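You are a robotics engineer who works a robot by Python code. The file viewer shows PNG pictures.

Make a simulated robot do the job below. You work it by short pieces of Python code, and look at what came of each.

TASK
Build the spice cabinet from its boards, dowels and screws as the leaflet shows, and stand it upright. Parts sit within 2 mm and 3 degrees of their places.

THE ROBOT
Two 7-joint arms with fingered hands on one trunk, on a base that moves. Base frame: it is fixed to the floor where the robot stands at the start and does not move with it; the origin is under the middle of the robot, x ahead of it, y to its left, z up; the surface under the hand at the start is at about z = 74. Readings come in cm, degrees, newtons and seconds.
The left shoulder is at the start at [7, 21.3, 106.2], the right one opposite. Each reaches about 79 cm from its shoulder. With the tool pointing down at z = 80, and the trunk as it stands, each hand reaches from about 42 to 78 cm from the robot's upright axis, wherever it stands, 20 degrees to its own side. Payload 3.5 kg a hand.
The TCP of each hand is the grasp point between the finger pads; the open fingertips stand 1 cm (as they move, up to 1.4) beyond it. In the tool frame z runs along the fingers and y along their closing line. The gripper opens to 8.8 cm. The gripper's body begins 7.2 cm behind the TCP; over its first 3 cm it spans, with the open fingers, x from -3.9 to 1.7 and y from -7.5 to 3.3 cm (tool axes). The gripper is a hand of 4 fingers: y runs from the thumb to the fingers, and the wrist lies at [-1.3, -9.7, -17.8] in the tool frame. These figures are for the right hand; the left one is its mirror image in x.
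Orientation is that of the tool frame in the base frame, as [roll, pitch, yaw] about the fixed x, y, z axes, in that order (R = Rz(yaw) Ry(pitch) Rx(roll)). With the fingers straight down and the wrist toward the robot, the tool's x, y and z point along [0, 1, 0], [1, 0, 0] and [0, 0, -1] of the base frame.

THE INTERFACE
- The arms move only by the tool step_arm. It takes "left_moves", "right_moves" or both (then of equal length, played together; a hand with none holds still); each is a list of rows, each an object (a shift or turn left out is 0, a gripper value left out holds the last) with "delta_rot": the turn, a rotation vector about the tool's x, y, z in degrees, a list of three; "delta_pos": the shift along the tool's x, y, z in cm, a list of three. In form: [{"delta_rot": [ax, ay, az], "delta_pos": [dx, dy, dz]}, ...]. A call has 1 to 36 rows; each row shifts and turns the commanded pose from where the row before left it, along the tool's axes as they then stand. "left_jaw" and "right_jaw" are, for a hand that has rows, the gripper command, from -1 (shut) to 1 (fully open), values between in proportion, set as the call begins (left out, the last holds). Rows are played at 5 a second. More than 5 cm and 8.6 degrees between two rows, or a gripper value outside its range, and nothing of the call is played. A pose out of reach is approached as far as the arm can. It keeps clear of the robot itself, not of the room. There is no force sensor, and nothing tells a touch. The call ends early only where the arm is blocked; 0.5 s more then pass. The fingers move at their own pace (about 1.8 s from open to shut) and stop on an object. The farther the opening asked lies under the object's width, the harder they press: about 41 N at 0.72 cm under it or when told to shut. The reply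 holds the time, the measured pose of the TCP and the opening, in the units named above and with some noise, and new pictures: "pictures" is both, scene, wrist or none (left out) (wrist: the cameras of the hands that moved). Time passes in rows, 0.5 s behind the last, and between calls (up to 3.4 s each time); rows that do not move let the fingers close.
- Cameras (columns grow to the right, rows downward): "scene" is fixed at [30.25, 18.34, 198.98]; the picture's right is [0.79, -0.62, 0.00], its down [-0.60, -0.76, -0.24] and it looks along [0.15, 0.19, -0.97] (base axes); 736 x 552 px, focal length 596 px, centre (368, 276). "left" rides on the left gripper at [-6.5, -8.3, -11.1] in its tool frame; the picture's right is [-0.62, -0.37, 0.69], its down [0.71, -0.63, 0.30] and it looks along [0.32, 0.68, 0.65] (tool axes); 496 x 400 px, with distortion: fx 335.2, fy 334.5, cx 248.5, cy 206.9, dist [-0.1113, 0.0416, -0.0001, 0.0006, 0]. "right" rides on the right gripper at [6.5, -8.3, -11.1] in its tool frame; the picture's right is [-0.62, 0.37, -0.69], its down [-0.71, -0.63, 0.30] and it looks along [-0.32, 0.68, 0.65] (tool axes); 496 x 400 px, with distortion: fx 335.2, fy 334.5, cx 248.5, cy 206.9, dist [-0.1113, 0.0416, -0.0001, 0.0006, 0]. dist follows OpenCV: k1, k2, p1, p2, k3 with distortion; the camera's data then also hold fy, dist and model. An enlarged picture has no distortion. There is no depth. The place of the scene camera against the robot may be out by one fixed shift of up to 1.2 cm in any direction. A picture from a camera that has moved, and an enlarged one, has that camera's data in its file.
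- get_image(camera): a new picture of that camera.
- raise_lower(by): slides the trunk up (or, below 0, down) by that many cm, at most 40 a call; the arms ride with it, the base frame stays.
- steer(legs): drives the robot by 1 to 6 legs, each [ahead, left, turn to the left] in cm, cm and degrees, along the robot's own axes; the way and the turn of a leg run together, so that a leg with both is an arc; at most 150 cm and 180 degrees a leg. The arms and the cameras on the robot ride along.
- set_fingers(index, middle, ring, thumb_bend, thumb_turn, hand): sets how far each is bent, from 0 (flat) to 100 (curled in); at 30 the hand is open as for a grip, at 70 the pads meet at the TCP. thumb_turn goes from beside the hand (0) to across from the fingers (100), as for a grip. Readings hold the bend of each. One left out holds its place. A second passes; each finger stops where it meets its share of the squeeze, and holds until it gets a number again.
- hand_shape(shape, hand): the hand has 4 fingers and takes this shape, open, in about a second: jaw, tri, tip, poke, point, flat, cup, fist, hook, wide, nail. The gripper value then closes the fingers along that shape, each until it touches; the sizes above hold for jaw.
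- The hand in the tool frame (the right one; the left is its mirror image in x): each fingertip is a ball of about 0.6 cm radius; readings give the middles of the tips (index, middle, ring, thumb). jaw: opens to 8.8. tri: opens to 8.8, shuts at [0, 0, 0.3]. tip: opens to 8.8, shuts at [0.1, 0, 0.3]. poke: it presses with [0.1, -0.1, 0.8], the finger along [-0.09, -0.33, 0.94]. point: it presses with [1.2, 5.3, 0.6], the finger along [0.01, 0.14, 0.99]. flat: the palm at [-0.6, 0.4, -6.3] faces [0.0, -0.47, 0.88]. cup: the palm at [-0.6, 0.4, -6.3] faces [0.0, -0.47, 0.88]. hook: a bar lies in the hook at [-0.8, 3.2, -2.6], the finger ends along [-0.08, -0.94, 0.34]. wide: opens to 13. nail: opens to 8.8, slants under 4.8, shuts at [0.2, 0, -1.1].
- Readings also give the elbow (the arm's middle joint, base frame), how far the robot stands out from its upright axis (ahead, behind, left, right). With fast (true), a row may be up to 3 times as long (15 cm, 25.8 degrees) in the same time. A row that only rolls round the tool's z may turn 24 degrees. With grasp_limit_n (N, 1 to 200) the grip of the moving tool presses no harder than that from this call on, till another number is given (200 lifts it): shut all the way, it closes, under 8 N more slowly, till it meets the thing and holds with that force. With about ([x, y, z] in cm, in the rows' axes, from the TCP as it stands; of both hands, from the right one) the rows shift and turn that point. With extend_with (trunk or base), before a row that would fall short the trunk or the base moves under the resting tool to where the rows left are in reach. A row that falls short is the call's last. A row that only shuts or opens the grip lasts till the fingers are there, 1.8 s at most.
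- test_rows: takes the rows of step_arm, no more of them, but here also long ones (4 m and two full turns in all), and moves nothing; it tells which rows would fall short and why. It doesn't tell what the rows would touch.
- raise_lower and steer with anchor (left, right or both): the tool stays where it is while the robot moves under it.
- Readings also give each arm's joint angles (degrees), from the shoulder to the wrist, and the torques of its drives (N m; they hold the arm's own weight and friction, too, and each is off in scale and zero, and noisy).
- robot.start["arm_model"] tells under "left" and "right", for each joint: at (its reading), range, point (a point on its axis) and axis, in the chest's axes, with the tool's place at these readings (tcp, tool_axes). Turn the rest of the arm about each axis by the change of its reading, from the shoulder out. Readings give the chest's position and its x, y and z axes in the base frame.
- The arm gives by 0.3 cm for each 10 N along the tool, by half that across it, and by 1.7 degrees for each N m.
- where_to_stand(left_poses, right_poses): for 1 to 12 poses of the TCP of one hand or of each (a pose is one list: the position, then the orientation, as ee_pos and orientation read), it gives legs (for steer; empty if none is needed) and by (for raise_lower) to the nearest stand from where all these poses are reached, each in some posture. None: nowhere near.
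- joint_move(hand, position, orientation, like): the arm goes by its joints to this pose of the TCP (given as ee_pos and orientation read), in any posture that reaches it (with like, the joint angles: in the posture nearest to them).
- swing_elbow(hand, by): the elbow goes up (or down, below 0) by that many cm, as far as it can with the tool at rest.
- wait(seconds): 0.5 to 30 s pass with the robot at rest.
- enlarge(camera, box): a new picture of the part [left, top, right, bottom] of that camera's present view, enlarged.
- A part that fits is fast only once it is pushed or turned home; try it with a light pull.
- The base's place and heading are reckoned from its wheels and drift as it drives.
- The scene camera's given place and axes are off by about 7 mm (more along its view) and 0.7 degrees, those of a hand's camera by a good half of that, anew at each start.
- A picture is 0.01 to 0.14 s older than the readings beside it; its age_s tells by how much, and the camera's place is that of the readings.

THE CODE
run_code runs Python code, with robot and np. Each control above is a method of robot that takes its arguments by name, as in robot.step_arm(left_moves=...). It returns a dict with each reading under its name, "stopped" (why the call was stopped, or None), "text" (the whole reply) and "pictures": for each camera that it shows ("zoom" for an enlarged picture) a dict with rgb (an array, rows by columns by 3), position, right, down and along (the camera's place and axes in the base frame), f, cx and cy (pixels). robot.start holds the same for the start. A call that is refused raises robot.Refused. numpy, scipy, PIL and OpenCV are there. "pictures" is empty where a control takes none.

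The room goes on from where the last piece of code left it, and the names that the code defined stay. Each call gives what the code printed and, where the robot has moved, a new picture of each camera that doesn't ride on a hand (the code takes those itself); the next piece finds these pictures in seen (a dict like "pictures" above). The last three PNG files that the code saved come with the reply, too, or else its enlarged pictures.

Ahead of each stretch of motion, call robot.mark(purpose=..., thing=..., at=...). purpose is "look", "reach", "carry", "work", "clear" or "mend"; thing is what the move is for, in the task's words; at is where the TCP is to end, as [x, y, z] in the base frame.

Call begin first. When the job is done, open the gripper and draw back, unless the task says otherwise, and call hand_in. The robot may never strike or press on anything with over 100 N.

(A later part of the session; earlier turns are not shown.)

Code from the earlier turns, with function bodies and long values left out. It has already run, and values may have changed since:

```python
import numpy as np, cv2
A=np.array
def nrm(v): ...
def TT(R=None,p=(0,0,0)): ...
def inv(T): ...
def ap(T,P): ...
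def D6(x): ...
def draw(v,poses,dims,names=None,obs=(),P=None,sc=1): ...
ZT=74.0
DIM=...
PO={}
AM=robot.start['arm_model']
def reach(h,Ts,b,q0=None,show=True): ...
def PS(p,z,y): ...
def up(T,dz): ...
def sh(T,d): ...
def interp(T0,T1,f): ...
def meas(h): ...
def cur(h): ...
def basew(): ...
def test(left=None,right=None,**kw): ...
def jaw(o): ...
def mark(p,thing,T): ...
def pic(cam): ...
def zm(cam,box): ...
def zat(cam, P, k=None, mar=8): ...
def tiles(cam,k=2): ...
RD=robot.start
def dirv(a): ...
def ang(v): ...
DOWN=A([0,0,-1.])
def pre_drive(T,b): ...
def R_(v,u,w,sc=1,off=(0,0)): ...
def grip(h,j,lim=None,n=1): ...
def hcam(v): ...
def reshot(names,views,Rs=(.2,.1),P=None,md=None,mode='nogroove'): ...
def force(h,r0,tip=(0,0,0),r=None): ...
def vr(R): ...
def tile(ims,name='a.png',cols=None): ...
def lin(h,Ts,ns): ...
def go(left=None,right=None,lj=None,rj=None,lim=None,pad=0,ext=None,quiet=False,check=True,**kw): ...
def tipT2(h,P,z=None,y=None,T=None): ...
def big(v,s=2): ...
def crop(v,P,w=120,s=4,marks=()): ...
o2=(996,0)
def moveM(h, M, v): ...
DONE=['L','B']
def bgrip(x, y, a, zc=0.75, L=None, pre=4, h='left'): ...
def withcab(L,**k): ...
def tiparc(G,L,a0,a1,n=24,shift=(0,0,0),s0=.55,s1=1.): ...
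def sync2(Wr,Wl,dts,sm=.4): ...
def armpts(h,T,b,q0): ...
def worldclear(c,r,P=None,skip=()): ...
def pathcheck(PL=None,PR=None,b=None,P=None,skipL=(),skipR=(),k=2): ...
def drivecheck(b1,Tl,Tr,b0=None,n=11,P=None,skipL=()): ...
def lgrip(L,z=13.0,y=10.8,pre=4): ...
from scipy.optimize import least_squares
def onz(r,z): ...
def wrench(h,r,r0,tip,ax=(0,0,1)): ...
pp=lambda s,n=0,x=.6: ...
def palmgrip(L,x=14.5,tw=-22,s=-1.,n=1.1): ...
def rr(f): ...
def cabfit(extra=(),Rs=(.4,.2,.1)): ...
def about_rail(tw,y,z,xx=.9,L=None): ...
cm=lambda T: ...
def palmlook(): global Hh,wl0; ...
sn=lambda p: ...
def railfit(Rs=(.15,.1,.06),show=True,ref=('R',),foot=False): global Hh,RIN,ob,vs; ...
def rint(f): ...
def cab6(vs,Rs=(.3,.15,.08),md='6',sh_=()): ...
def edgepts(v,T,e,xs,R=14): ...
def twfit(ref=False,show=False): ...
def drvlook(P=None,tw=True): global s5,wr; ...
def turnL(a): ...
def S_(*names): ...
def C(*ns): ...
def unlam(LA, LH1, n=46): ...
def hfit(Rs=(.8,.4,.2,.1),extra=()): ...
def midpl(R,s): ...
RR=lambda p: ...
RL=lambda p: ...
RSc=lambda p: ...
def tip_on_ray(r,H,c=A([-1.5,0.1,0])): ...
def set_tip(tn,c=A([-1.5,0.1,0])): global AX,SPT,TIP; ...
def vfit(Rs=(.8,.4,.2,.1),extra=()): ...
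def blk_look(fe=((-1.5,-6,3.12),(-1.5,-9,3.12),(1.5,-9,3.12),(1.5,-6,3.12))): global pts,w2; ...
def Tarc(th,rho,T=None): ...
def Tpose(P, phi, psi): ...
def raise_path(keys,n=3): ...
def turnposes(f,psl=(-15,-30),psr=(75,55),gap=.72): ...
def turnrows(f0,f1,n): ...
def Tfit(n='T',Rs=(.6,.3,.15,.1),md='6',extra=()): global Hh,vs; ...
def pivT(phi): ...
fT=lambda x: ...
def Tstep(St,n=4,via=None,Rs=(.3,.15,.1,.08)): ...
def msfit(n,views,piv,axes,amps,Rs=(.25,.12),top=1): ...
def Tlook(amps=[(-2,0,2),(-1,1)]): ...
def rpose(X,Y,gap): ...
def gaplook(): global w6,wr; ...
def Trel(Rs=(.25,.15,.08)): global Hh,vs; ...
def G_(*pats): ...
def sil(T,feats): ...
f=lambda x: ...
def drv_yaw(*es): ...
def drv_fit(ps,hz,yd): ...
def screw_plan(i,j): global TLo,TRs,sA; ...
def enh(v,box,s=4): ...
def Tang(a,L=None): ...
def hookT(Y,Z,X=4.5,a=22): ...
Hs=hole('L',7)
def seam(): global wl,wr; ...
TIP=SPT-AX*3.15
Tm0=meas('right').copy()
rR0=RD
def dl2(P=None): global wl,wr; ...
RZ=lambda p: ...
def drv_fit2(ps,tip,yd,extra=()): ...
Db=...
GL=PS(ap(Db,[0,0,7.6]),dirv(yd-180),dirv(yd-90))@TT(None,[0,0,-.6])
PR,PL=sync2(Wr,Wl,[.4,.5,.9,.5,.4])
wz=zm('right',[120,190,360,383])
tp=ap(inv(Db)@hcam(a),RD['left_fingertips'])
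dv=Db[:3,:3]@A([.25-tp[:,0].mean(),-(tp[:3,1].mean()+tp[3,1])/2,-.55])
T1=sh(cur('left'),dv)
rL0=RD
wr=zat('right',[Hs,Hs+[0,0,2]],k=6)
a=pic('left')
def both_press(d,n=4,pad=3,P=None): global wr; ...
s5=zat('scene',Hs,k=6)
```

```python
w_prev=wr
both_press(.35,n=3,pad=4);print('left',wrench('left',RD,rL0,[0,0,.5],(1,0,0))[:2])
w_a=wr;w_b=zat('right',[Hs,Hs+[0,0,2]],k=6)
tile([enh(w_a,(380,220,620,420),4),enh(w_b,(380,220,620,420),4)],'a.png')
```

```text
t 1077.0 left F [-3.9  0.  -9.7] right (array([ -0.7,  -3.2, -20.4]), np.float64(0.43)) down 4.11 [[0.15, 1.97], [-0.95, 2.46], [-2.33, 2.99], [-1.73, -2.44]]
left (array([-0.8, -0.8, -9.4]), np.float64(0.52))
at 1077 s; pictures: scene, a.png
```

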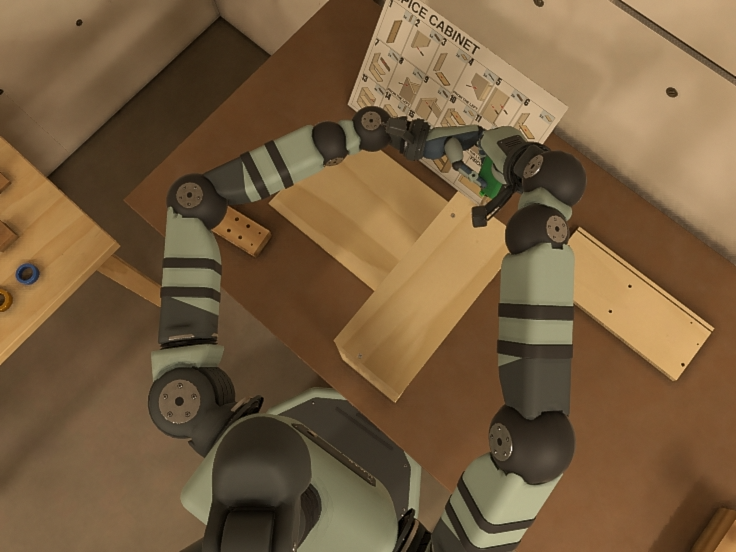

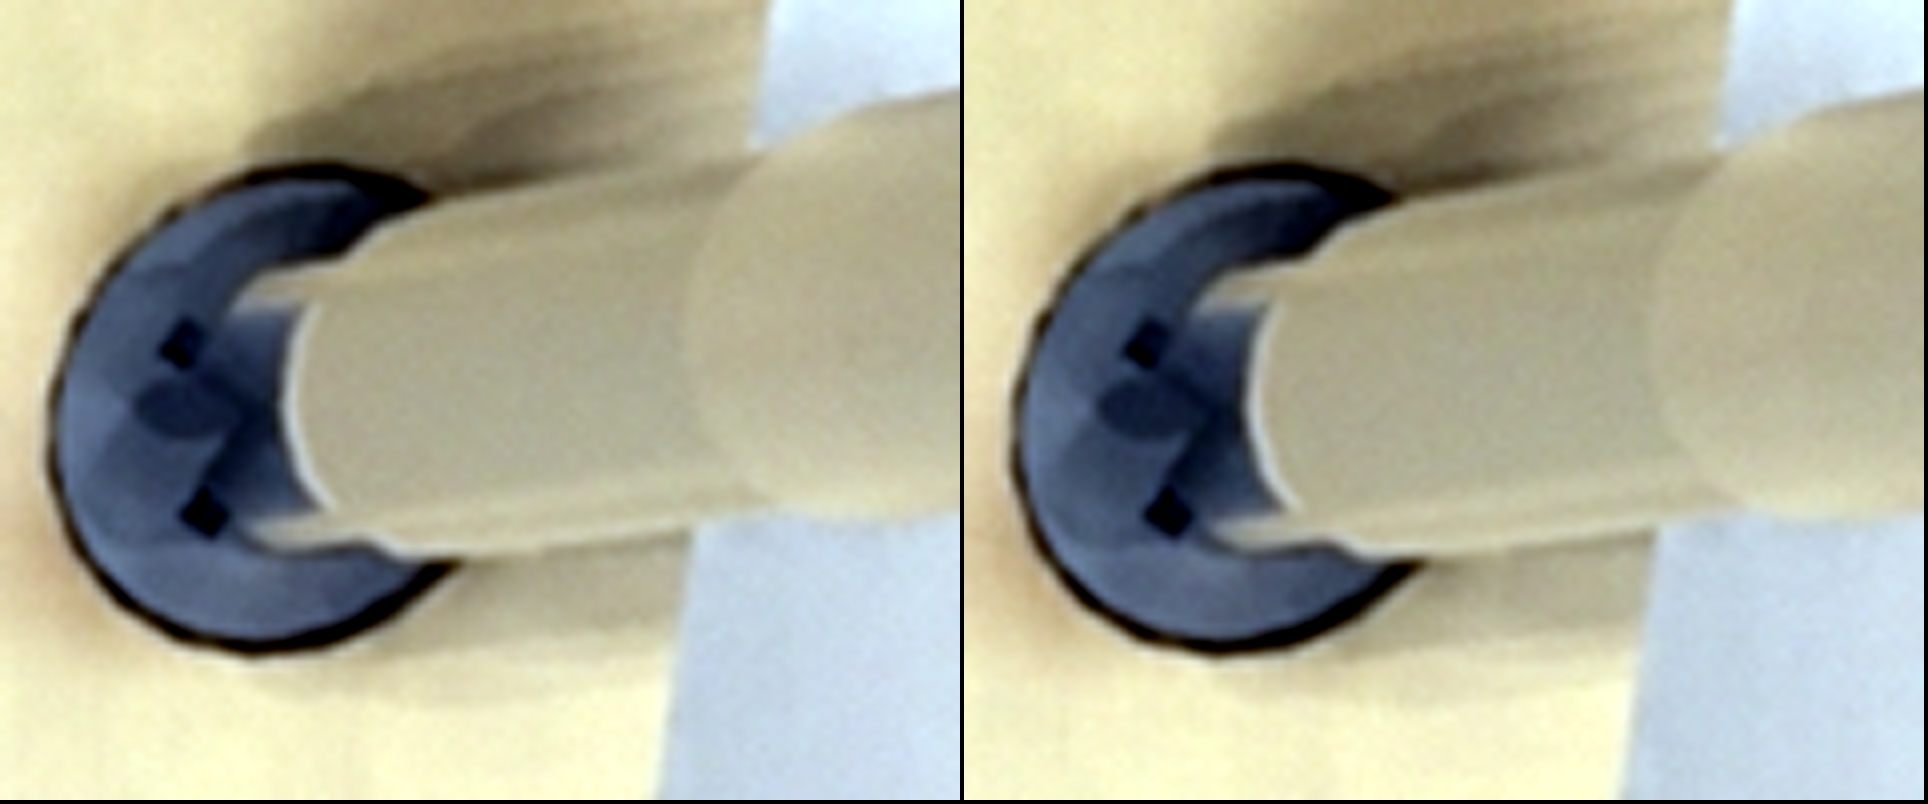

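```python
mark('clear','screw in the top',up(cur('right'),4))
go(left=lin('left',[up(cur('left'),1.3),up(cur('left'),3.6)],[3,3]),right=lin('right',[up(cur('right'),1.6),up(cur('right'),3.9)],[3,3]),quiet=True)
mark('mend','powered screwdriver (new grip)',cur('right'))
grip('right',jaw(6.2),n=5)
wz=zm('right',[110,180,350,373]);a=pic('left');print(RD['left_fingertips'])
tile([big(wz),big(a)],'a.png');wr=zat('right',[Hs,Hs+[0,0,2]],k=6);tile([big(wr)],'b.png')
```

```text
right open 6.07 [[0.49, 3.69, 0.27], [-0.89, 3.71, 0.29], [-2.34, 3.81, -0.07], [0.03, -3.85, 0.24]] [42.0, 42.0, 41.0, 43.0, 99.0]
[[-0.09, 2.48, 0.31], [0.97, 2.37, 0.25], [2.32, 2.34, 0.11], [0.09, -2.36, 0.21]]
at 1081 s; pictures: scene, a.png, b.png
```

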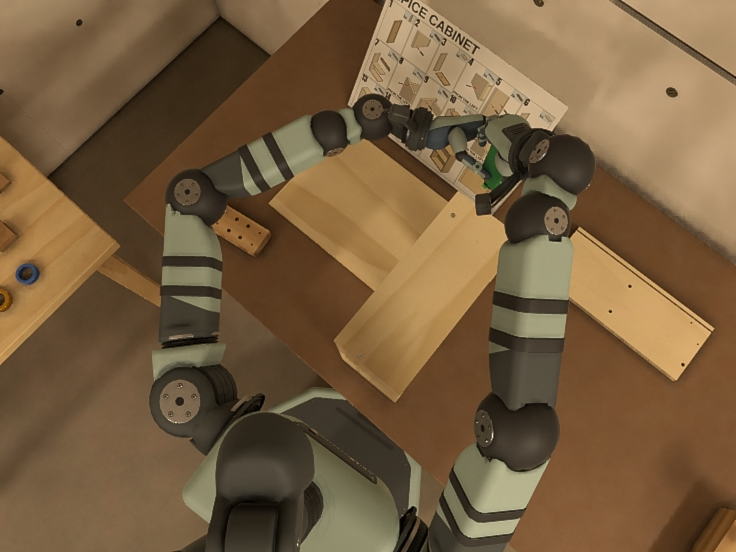

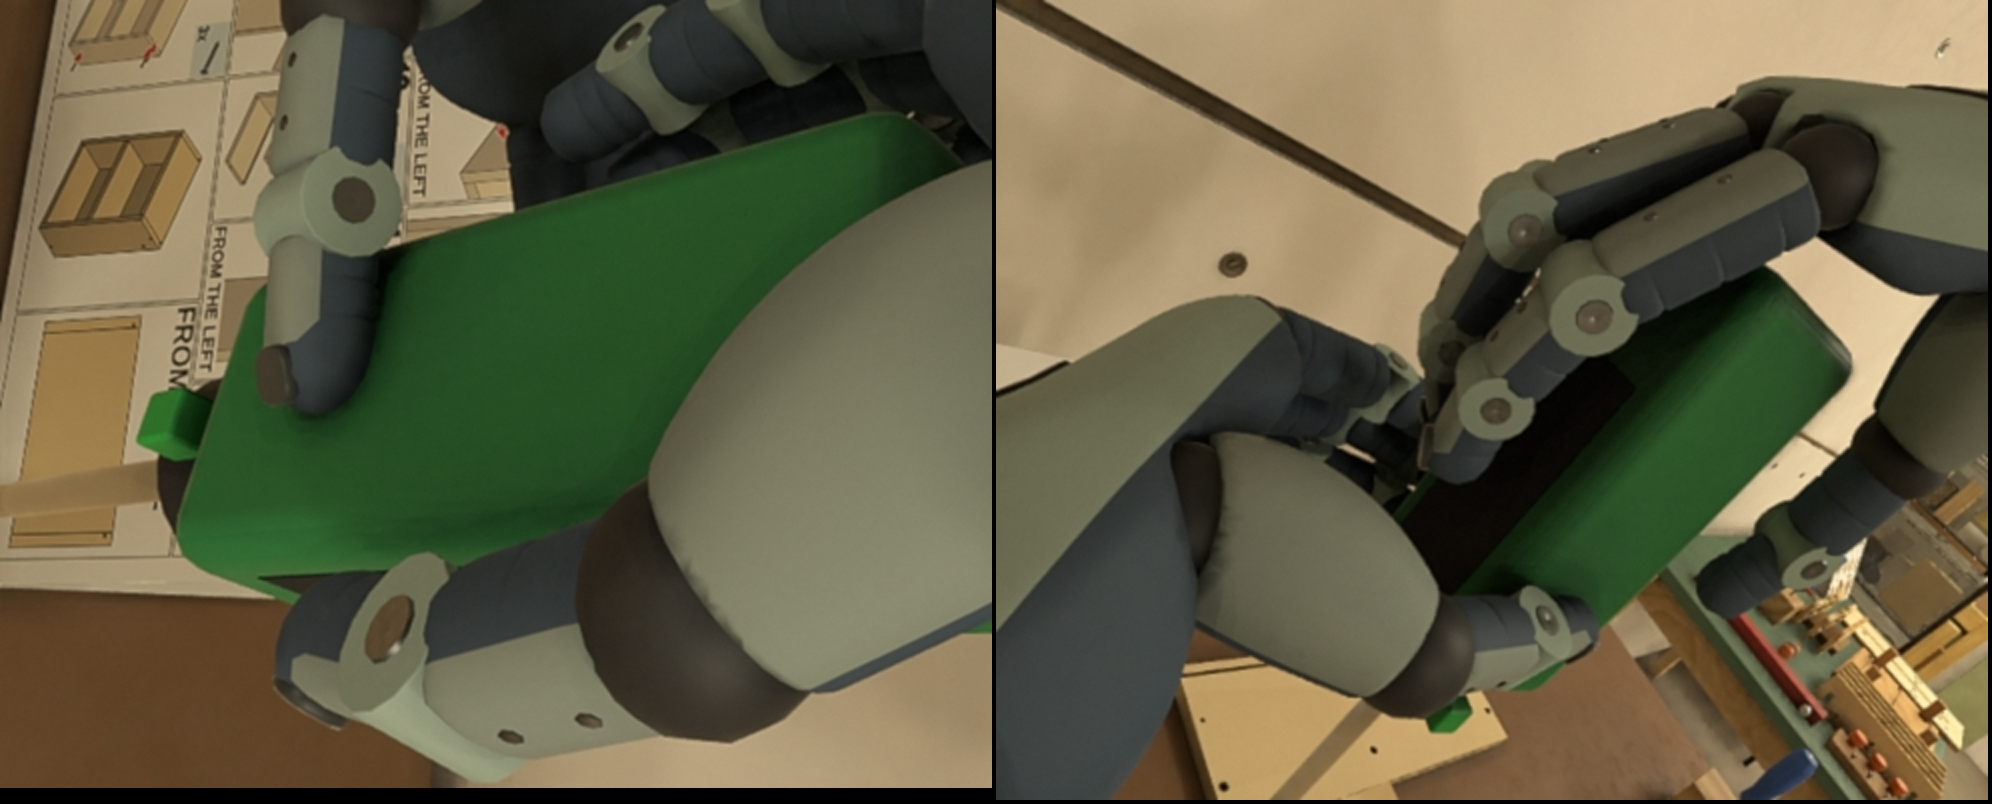

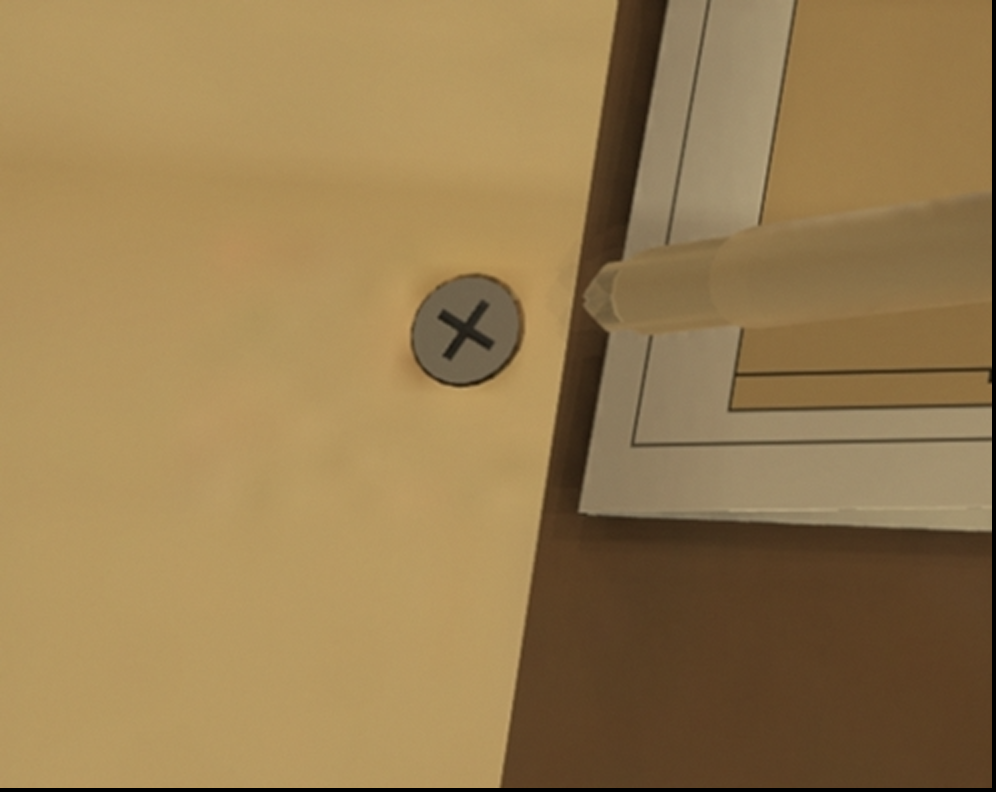

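```python
RZ=lambda p:R_(wz,*p,2);RA=lambda p:R_(a,*p,2,o2)
def drv_fit6(Fs,D0,tipray=None):
    def res(x):
        T=D0@D6(x);o_=list(sil(T,Fs)/.04)+list(x/[1,1,.7,4,4,8])
        if tipray is not None:
            w=ap(T,[0,0,22.1])-tipray[0];o_+=list((w-tipray[1]*(w@tipray[1]))/.08)
        return o_
    s=least_squares(res,np.zeros(6),loss='soft_l1');print(s.x.round(2),np.round(s.fun,1));return D0@D6(s.x)
Fs=[RZ(p) for p in((420,240),(650,175),(870,113),(243,315),(190,490),(181,540),(240,585),(935,140))]+[RA(p) for p in((1640,588),(1750,475),(1845,380),(1800,295),(1845,350),(1770,270),(1550,682))]
Db=drv_fit6(Fs,up(Db,3.2),R_(wr,587,300,2));Hr=hcam(wz);print((inv(Hr)@Db).round(2),ang(Db[:3,0]),Db[:3,2].round(3))
tile([big(draw(wz,{'drv':Db},DIM,['drv'])),big(draw(a,{'drv':Db},DIM,['drv']))],'a.png')
```

```text
[-0.2   0.37  0.64  1.    1.9   1.59] [ 0.4  0.  -0.1 -0.2 -1.3 -1.4  2.1  2.2  1.3 -0.4  0.1 -0.1 -2.  -0.8
  4.7 -0.2  0.4  0.9  0.3  0.5  0.2 -0.1 -0.9 -0.1]
[[ 0.32 -0.95  0.07 -1.8 ]
 [ 0.95  0.32 -0.01  0.18]
 [-0.01  0.07  1.   -5.09]
 [ 0.    0.    0.    1.  ]] 76.67486579579672 [-0.039  0.004 -0.999]
at 1081 s; pictures: a.png
```

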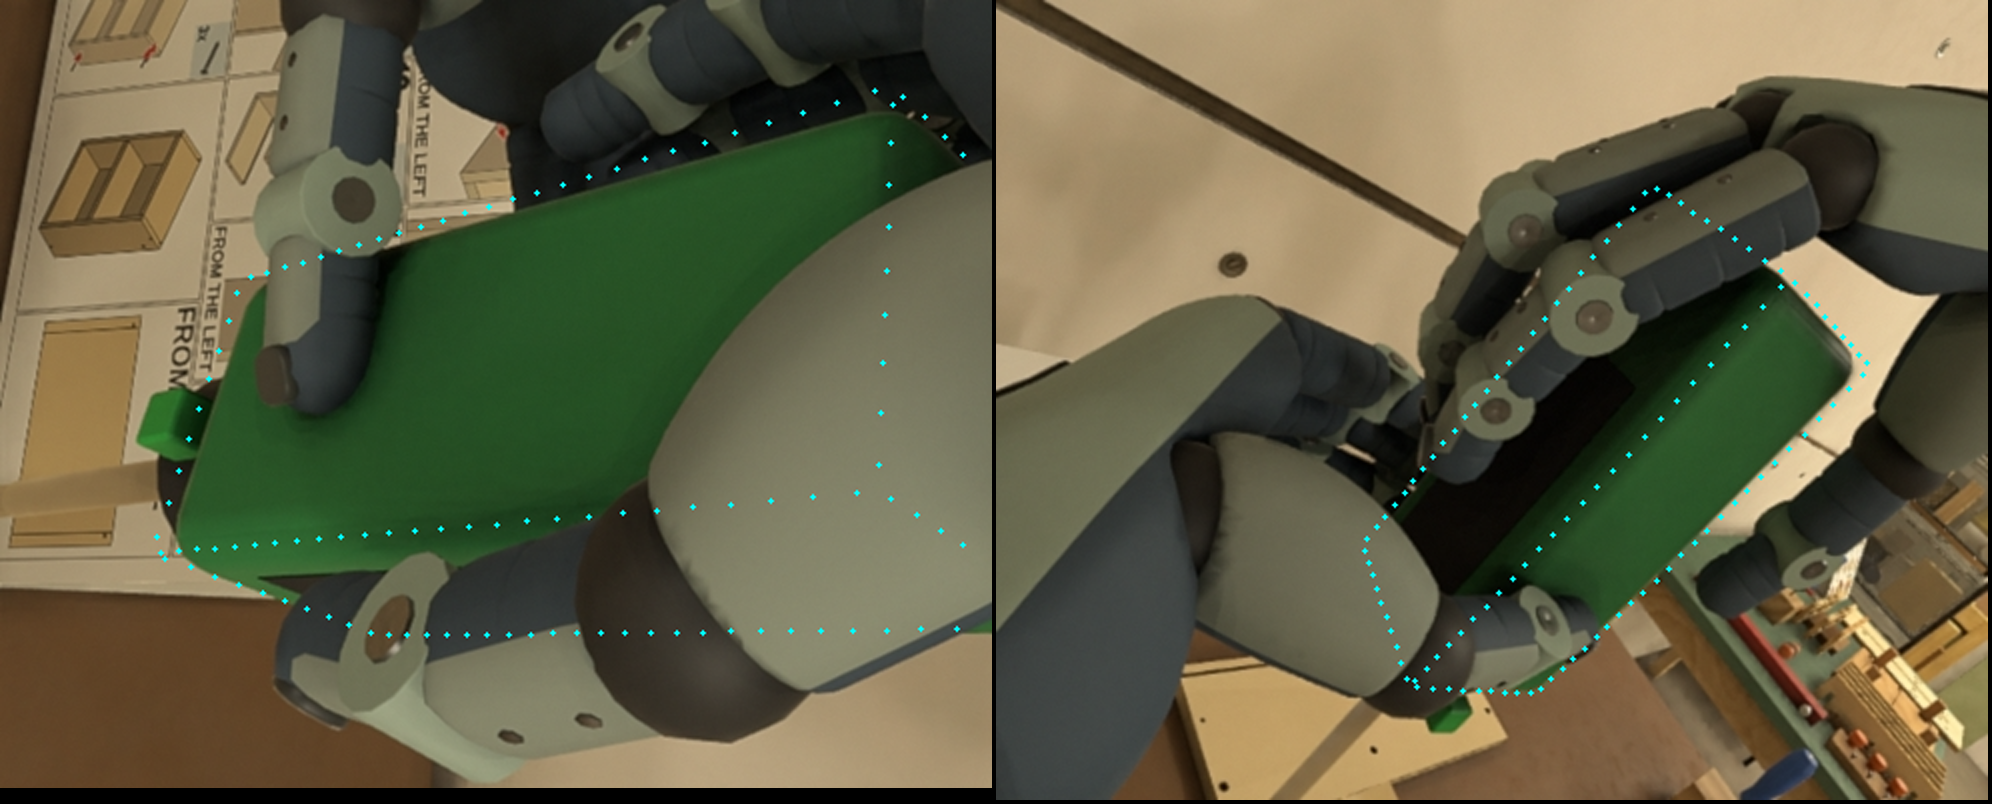

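```python
Ddes=TT(A([[0,-1,0],[1,0,0],[0,0,1.]]),[-.55,0,-5.0]);M=Hr@Ddes@inv(Db);T1=moveM('left',M,a)
print(vr(M[:3,:3]).round(1),(T1[:3,3]-cur('left')[:3,3]).round(2));reach('left',[T1],basew(),RD['left_joint angles'])
go(left=lin('left',[T1],[5]),quiet=True);Db=M@Db
wz=zm('right',[110,180,350,373]);a=pic('left')
tile([big(draw(wz,{'drv':Db},DIM,['drv'])),big(draw(a,{'drv':Db},DIM,['drv']))],'a.png')
```

```text
[ -1.8  -4.1 -18.5] [-0.52  0.24 -0.15]
 q [ 96.  29.  84.  52. -19. -65.  18.] err 0.0 mar 50 elb [ 45.  50. 113.] wr [ 74.  44. 116.]
at 1083 s; pictures: scene, a.png
```

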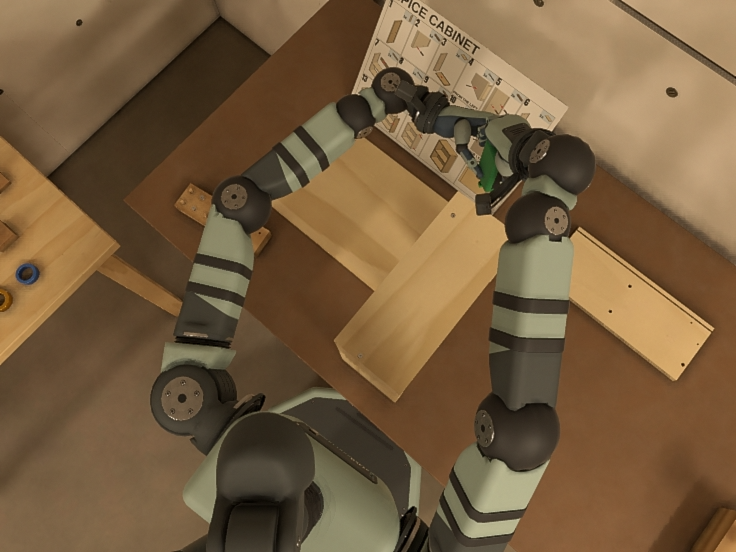

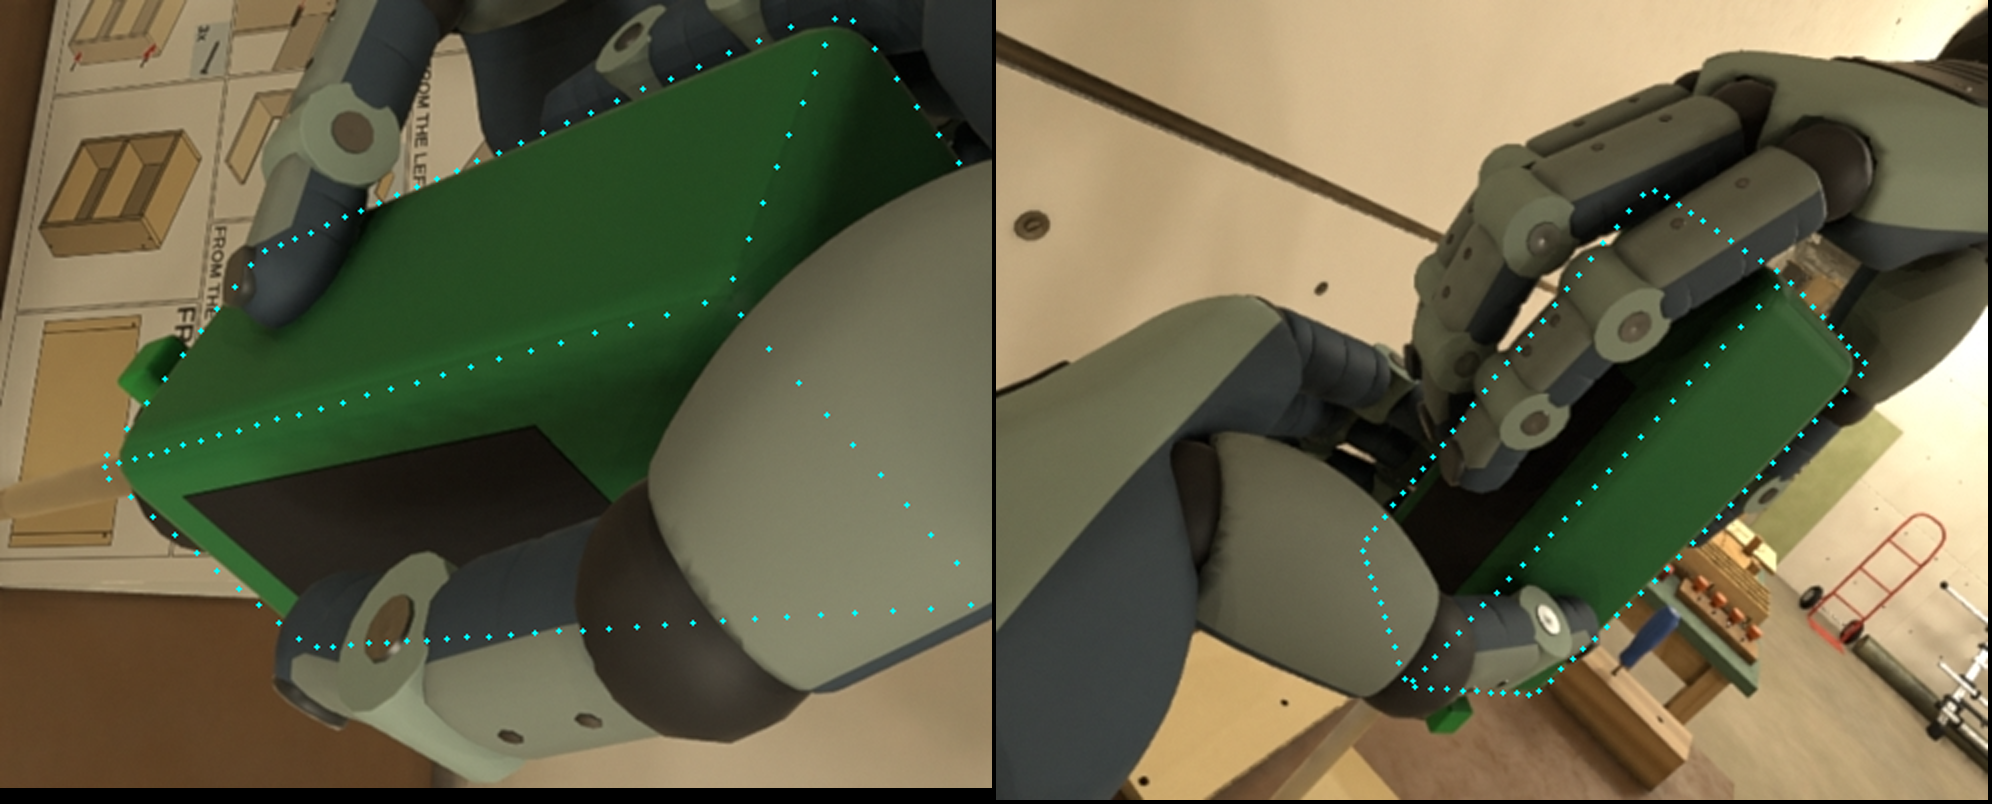

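```python
grip('right',-1,200,n=7)
TIP=A([-.55,0,17.1]);AX=A([0,0,1.]);SPT=TIP+AX*3.15
b=basew();RH=A([52.85,-51.14,81.1])
for y_ in(-70,-50,-30,-10): print(y_,round(reach('right',[tipT2('right',RH+[0,0,h_],DOWN,dirv(y_)) for h_ in(5,0,-6.5)],b,RD['right_joint angles'],show=False)))
s=hfit(Rs=(.3,.1));LA=PO['L'].copy()
LH1=PS([39.3,.6,ZT],dirv(-1),[0,0,1]);print(LH1.round(2))
UP=unlam(LA,LH1,40);print('unlam',round(reach('left',[lgrip(T,19) for T in [LA]+list(UP[4::5])],b,RD['left_joint angles'],show=False)))
for sv in(16,19.5):
    G=bgrip(22.9,9.5,90,zc=15.75,pre=4,L=LH1);arc=tiparc(G,LH1,0,90,n=34,shift=(0,sv,0),s0=.05,s1=.6)
    print(sv,reach('left',[G]+list(arc[4::4])+[arc[-1]],b,[49,55,75,48,-69,-47,16],show=sv>19))
```

```text
right open 2.79 [[0.22, 2.42, 0.32], [-0.84, 2.39, 0.26], [-2.42, 2.39, -0.05], [-0.03, -2.46, 0.15]] [54.0, 54.0, 54.0, 58.0, 100.0]
-70 -191
-50 7
-30 10
-10 11
cab moved [ 0.   -0.07  0.1  -1.18  0.    0.  ] origin [ 40.39  12.74 100.48]
[[ 2.000e-02  0.000e+00  1.000e+00  3.930e+01]
 [ 1.000e+00  0.000e+00 -2.000e-02  6.000e-01]
 [-0.000e+00  1.000e+00  0.000e+00  7.398e+01]
 [ 0.000e+00  0.000e+00  0.000e+00  1.000e+00]]
unlam 9
16 5.930141754630285
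 q [ 61.  53.  57. 106. -46. -16. -33.] err 0.0 mar 38 elb [34. 59. 99.] wr [46. 41. 82.]
 q [ 67.  56.  57. 113. -40. -10. -37.] err 0.0 mar 31 elb [ 34.  60. 101.] wr [46. 40. 85.]
 q [ 84.  61.  51. 124. -28.   1. -38.] err 0.0 mar 20 elb [ 33.  61. 106.] wr [46. 40. 92.]
 q [105.  71.  52. 133.  -2.   5. -33.] err 0.0 mar 11 elb [ 29.  63. 111.] wr [ 46.  42. 100.]
 q [110.  73.  73. 137.  31.   7. -23.] err 0.0 mar 7 elb [ 28.  64. 113.] wr [ 46.  42. 108.]
 q [118.  50.  82. 138.  54.  13.  -1.] err 0.0 mar 6 elb [ 36.  58. 119.] wr [ 46.  33. 113.]
 q [133.  22.  74. 131.  58.  10.  16.] err 0.0 mar 13 elb [ 40.  46. 129.] wr [ 46.  23. 115.]
 q [138.   4.  72. 122.  60.   3.  21.] err 0.0 mar 22 elb [ 40.  36. 131.] wr [ 45.  16. 115.]
 q [139.  -4.  73. 117.  62.   0.  21.] err 0.0 mar 19 elb [ 40.  32. 131.] wr [ 45.  13. 115.]
 q [139.  -4.  73. 117.  62.   0.  21.] err 0.0 mar 19 elb [ 40.  32. 131.] wr [ 45.  12. 115.]
19.5 6.016246623233395
at 1086 s; pictures: scene, 3353_zoom.png
```

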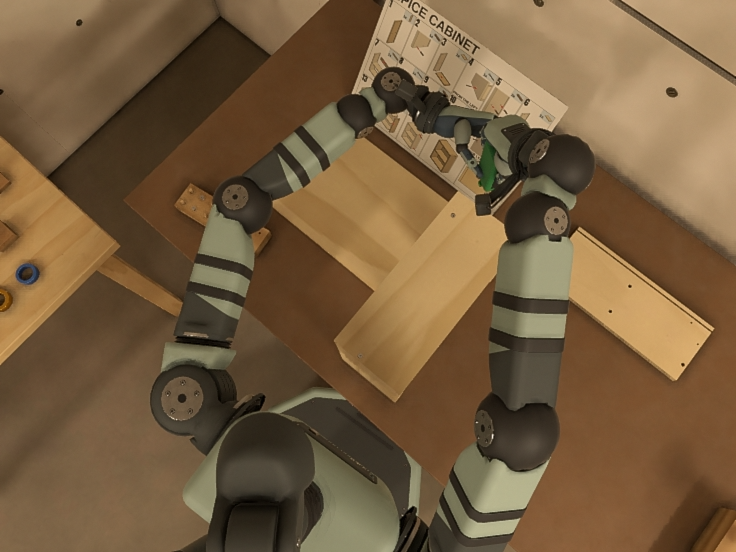

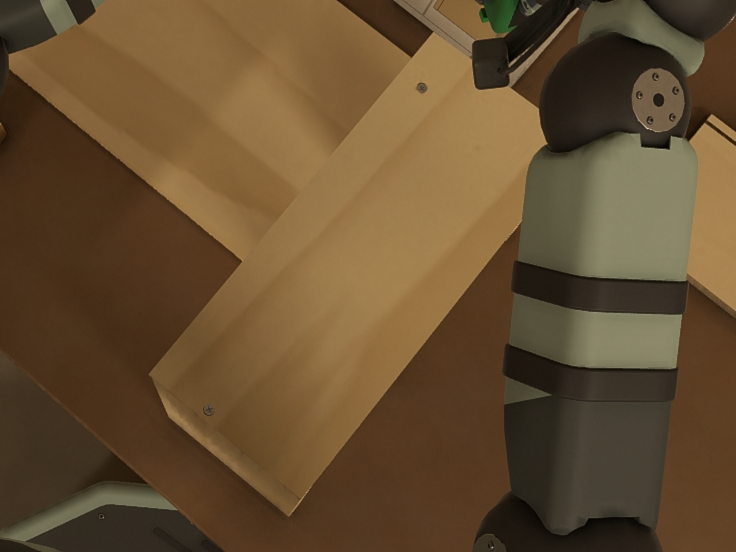

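```python
G=bgrip(22.9,9.5,90,zc=15.75,pre=4,L=LH1);arc=tiparc(G,LH1,0,90,n=34,shift=(0,19,0),s0=.05,s1=.6)
for b in([14.6,13,6],[10,10,3],[8,7,0],[6,8,0],[6,4,-3],[10,5,-3],[3,6,0]):
    b=b+[110]
    print(b,'rack',[round(reach('right',[tipT2('right',RH+[0,0,h_],DOWN,dirv(y_)) for h_ in(5,0,-6.5)],b,RD['right_joint angles'],show=False)) for y_ in(-30,-10)],
      'unlam',round(reach('left',[lgrip(T,19) for T in [LA]+list(UP[4::5])],b,[56,36,92,75,-71,-64,-61],show=False)),
      'HV',round(reach('left',[G]+list(arc[4::4])+[arc[-1]],b,[49,55,75,48,-69,-47,16],show=False)))
```

```text
[14.6, 13, 6, 110] rack [10, 11] unlam 9 HV 7
[10, 10, 3, 110] rack [-46, -28] unlam 14 HV 14
[8, 7, 0, 110] rack [3, 4] unlam 21 HV 17
[6, 8, 0, 110] rack [8, 10] unlam 17 HV 22
[6, 4, -3, 110] rack [11, 12] unlam 8 HV 20
[10, 5, -3, 110] rack [3, 4] unlam 17 HV 10
[3, 6, 0, 110] rack [14, 15] unlam 12 HV 28
at 1086 s; pictures: none, as the robot has not moved
```

```python
b2=[5,7,0,110];Ya=LA[:3,1];Gl=lgrip(LA,19)
TLp=pre_drive(sh(Gl,Ya*7.5),b2);TRp_=pre_drive(tipT2('right',RH+[0,10,6],DOWN,dirv(-5)),b2)
print(TLp[:3,3],ap(TRp_,TIP));drivecheck(b2,TLp,TRp_)
T0l=cur('left');T0r=cur('right')
Wl=[T0l,T0l@TT(None,[0,0,-3]),T0l@TT(None,[.5,0,-7]),sh(interp(T0l,TLp,.5),[0,4,0]),sh(interp(T0l,TLp,.85),[0,1,0]),TLp]
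Wr=[T0r,T0r,sh(T0r,[0,-2,0]),up(interp(T0r,TRp_,.3),4),up(interp(T0r,TRp_,.65),3),TRp_]
PR,PL=sync2(Wr,Wl,[.6,.4,.4,1.1,1.2,1.2]);print(len(PR));pathcheck(PL,PR,k=2);test(left=PL,right=PR)
```

```text
[65.78918936 43.1772223  99.73455114] [ 67.29656251 -29.81757876  87.1       ]
[[10 10 10 10 10 10  9  8  7  6  5]
 [10 10 10 10 10 10  9  8  7  6  4]
 [15 14 13 12 11 10  9  8  7  6  5]]
28
margin L [50, 48, 43, 31, 23, 41, 39, 33, 31, 24, 15, 10, 7, 13, 12]
margin R [16, 16, 16, 17, 21, 29, 25, 22, 19, 17, 14, 12, 9, 7, 7]
world L [14, 14, 14, 13, 13, 12, 11, 11, 12, 13, 13, 12, 11, 10, 10]
world R [0, 0, 0, 0, 0, 0, 4, 9, 14, 19, 17, 15, 12, 10, 10]
pair [-1, -1, -1, 1, 4, 11, 19, 27, 35, 42, 49, 53, 54, 54, 54]
28 rows: left hand would fall short: row 21, 22, 23, 24, 25, 26, 27 (row 21: the arm would meet the robot's body; short by 0.9 cm and 4.0 degrees; another posture of the arm reaches the last pose; with extend_with the robot looks for a place from which the rows are in reach)
left fingertips at the last pose, as now bent (base frame): [[56.1, 52.7, 101.7], [57.6, 53.2, 101.8], [58.8, 53.9, 102.0], [56.9, 53.2, 97.0]]
right fingertips at the last pose, as now bent (base frame): [[72.6, -17.0, 104.0], [72.8, -18.1, 104.0], [73.1, -19.6, 104.3], [67.9, -18.1, 104.1]]
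at 1086 s; pictures: scene
```

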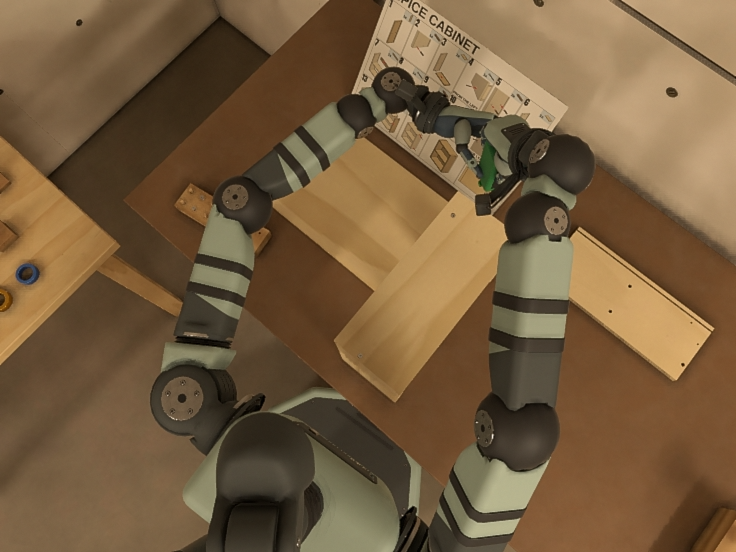

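```python
LH1=PS([39.2,1.5,ZT],dirv(-1),[0,0,1]);UP=unlam(LA,LH1,40)
Gq=sh(Gl,Ya*5.5)
Wl=[T0l,T0l@TT(None,[0,0,-3]),T0l@TT(None,[.5,0,-7]),sh(interp(T0l,Gq,.5),[0,5,0]),sh(interp(T0l,Gq,.88),[0,2.5,0]),Gq]
TRp_=pre_drive(tipT2('right',RH+[0,11,7],nrm(A(DOWN)+dirv(-30)*.15),dirv(5)),b2)
Wr=[T0r,T0r,sh(T0r,[0,-2,0]),up(interp(T0r,TRp_,.3),4),up(interp(T0r,TRp_,.65),3),TRp_]
PR,PL=sync2(Wr,Wl,[.6,.4,.4,1.1,1.2,1.2]);print(len(PR));pathcheck(PL,PR,k=2);test(left=PL,right=PR)
print([round(worldclear(*armpts('right',TRp_,basew(),RD['right_joint angles'])[:2],withcab(T))) for T in UP[::5]])
print(reach('left',[lgrip(T,19) for T in [LA]+list(UP[4::5])],basew(),[56,36,92,75,-71,-64,-61]))
```

```text
28
margin L [50, 48, 43, 31, 29, 49, 38, 35, 32, 29, 26, 26, 26, 25, 25]
margin R [16, 16, 16, 17, 21, 28, 24, 21, 19, 16, 13, 10, 6, 3, 2]
world L [14, 14, 14, 13, 13, 11, 8, 6, 4, 4, 4, 4, 4, 3, 3]
world R [0, 0, 0, 0, 0, 0, 3, 8, 14, 18, 18, 16, 13, 11, 11]
pair [-1, -1, -1, 1, 4, 8, 14, 21, 27, 33, 39, 42, 45, 48, 49]
28 rows: every row is in reach
left fingertips at the last pose, as now bent (base frame): [[51.4, 38.3, 101.7], [53.0, 38.7, 101.8], [54.3, 39.2, 102.0], [52.3, 38.7, 96.9]]
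right fingertips at the last pose, as now bent (base frame): [[69.6, -15.1, 105.0], [70.0, -16.1, 105.1], [70.5, -17.5, 105.5], [65.2, -17.0, 104.6]]
[11, 11, 11, 11, 11, 11, 11, 11]
 q [ 52.  42.  98.  85. -54. -63. -78.] err 0.0 mar 30 elb [37. 55. 95.] wr [60. 42. 90.]
 q [ 57.  43.  92.  88. -52. -59. -81.] err 0.0 mar 32 elb [38. 55. 97.] wr [60. 41. 92.]
 q [ 79.  42.  73.  96. -42. -44. -89.] err 0.0 mar 42 elb [ 41.  55. 104.] wr [61. 36. 97.]
 q [100.  26.  62.  98. -25. -26. -88.] err 0.0 mar 46 elb [ 46.  49. 113.] wr [ 61.  25. 105.]
 q [101.   3.  73.  82.  10. -21. -88.] err 0.0 mar 26 elb [ 49.  37. 115.] wr [ 61.  11. 107.]
 q [ 96. -13.  79.  64.  37. -22. -98.] err 0.0 mar 10 elb [ 49.  28. 112.] wr [ 61.   4. 104.]
 q [  96.   -7.   77.   73.   42.  -20. -101.] err 0.0 mar 16 elb [ 49.  32. 112.] wr [ 61.   8. 103.]
 q [ 98.  -1.  74.  81.  38. -20. -99.] err 0.0 mar 22 elb [ 49.  35. 113.] wr [ 60.  11. 103.]
 q [ 98.  -0.  74.  81.  38. -20. -99.] err 0.0 mar 23 elb [ 49.  35. 113.] wr [ 60.  11. 103.]
9.731785883227932
at 1086 s; pictures: scene
```

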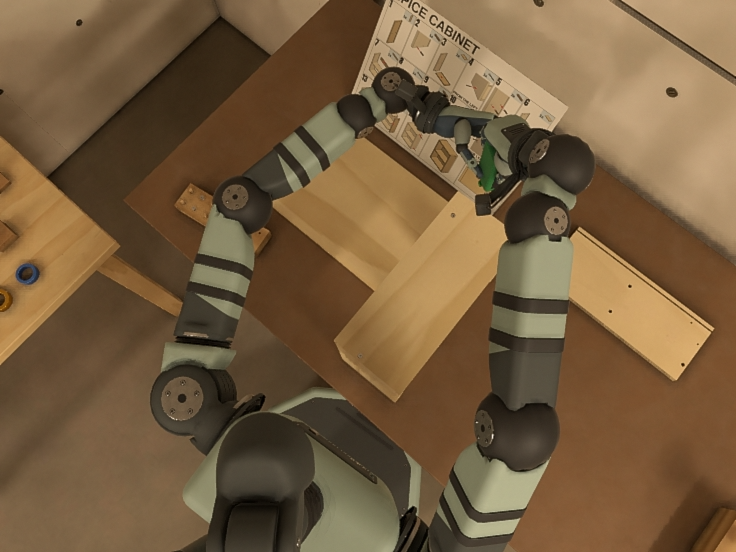

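```python
print(AM['right']['range'])
for y_ in(-60,-45,-30,-15):
    Tq=pre_drive(tipT2('right',RH+[0,11,7],DOWN,dirv(y_)),b2)
    print(y_);reach('right',[up(interp(T0r,Tq,f),3) for f in(.3,.6)]+[Tq],basew(),RD['right_joint angles'])
```

```text
[[-66.0, 170.0], [-23.0, 147.0], [-147.0, 147.0], [2.0, 144.0], [-84.0, 84.0], [-115.0, 115.0], [-172.0, 172.0]]
-60
 q [147.  18.  59.  74.  63. -31. -47.] err 0.0 mar 21 elb [ 41. -12. 133.] wr [ 63.   3. 136.]
 q [157.  32.  46.  93.  71. -18. -24.] err 0.0 mar 13 elb [ 38. -20. 133.] wr [ 60.  -7. 132.]
 q [160.  36.  14.  95.  68. -11.   1.] err 0.0 mar 10 elb [ 37. -23. 132.] wr [ 61. -21. 123.]
-45
 q [146.  19.  60.  73.  63. -33. -52.] err 0.0 mar 21 elb [ 42. -13. 133.] wr [ 63.   2. 136.]
 q [155.  37.  50.  93.  71. -18. -34.] err 0.0 mar 13 elb [ 38. -22. 132.] wr [ 60.  -9. 132.]
 q [162.  50.  25.  97.  74.  -2. -18.] err 0.0 mar 8 elb [ 35. -28. 128.] wr [ 59. -23. 123.]
-30
 q [146.  20.  61.  72.  62. -34. -56.] err 0.0 mar 22 elb [ 42. -13. 133.] wr [ 64.   2. 136.]
 q [153.  41.  54.  92.  70. -19. -44.] err 0.0 mar 14 elb [ 38. -23. 130.] wr [ 60. -10. 132.]
 q [161.  62.  36.  96.  77.   1. -38.] err 0.0 mar 7 elb [ 34. -32. 124.] wr [ 58. -26. 123.]
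-15
 q [145.  21.  62.  71.  61. -36. -61.] err 0.0 mar 23 elb [ 42. -14. 132.] wr [ 64.   1. 136.]
 q [151.  44.  56.  91.  69. -22. -54.] err 0.0 mar 15 elb [ 38. -24. 129.] wr [ 61. -12. 132.]
 q [158.  69.  45.  93.  78.  -2. -57.] err 0.0 mar 6 elb [ 33. -33. 120.] wr [ 58. -28. 123.]
at 1086 s; pictures: none, as the robot has not moved
```

```python
b2=[2,5,0,110]
TRp_=pre_drive(tipT2('right',RH+[0,10,6],DOWN,dirv(-35)),b2)
Wr=[T0r,T0r,sh(T0r,[0,-2,0]),up(interp(T0r,TRp_,.3),4),up(interp(T0r,TRp_,.65),3),TRp_]
PR,PL=sync2(Wr,Wl,[.6,.4,.4,1.1,1.2,1.2]);pathcheck(PL,PR,k=3)
mark('reach','left side (to lay the frame back on its front)',Gl)
go(left=PL,right=PR,lj=jaw(5.8));print(RD['right_fingertips'])
s=hfit(Rs=(.3,.1));LA=PO['L'].copy();Gl=lgrip(LA,19)
vs=tiles('left');reshot(['L','S','B','Ra'],vs,Rs=(.6,.3,.1))
Hh=hcam(vs[0]);print('hand in cab',ap(inv(LA),Hh[:3,3]).round(2),vr(inv(Gl)[:3,:3]@Hh[:3,:3]).round(2),ap(inv(LA)@Hh,RD['left_fingertips']).round(2))
tile([big(draw(pic('left'),PO,DIM,DONE)),big(pic('right'))],'a.png')
```

```text
margin L [50, 47, 31, 41, 38, 33, 29, 26, 26, 25]
margin R [16, 16, 17, 24, 24, 20, 17, 14, 13, 13]
world L [14, 14, 13, 13, 8, 5, 4, 4, 4, 3]
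world R [0, 0, 0, 0, 3, 11, 18, 16, 12, 10]
pair [-1, -1, 1, 6, 15, 24, 31, 36, 41, 45]
left t 1094 p [58.91 29.44 99.36] dp [ 0.04 -0.18 -0.37] dr [ 0.38  0.71 -0.41] open 5.76 q [49, 43, 103, 77, -68, -70, -60] elb [36. 55. 95.]
right t 1094 p [ 70.61 -27.   104.32] dp [0.26 0.04 0.12] dr [-0.31  0.06  0.2 ] open 2.66 q [162, 44, 15, 95, 57, -8, -22] elb [ 35. -26. 129.]
[[0.7, 2.34, 0.33], [-0.9, 2.27, 0.3], [-2.24, 2.34, -0.03], [0.13, -2.52, 0.24]]
cab moved [ 0.    0.01 -0.02  0.05 -0.   -0.  ] origin [ 40.37  12.75 100.48]
edges 133 med 0.005 p90 0.060 | pts 0 med 0.000 max 0.000
hand in cab [ 1.03 16.09 18.84] [ 0.32 -0.57 -0.78] [[-2.4  15.62 18.12]
 [-2.47 15.8  19.46]
 [-2.66 16.02 21.01]
 [ 4.67 15.88 19.06]]
at 1094 s; pictures: scene, a.png
```

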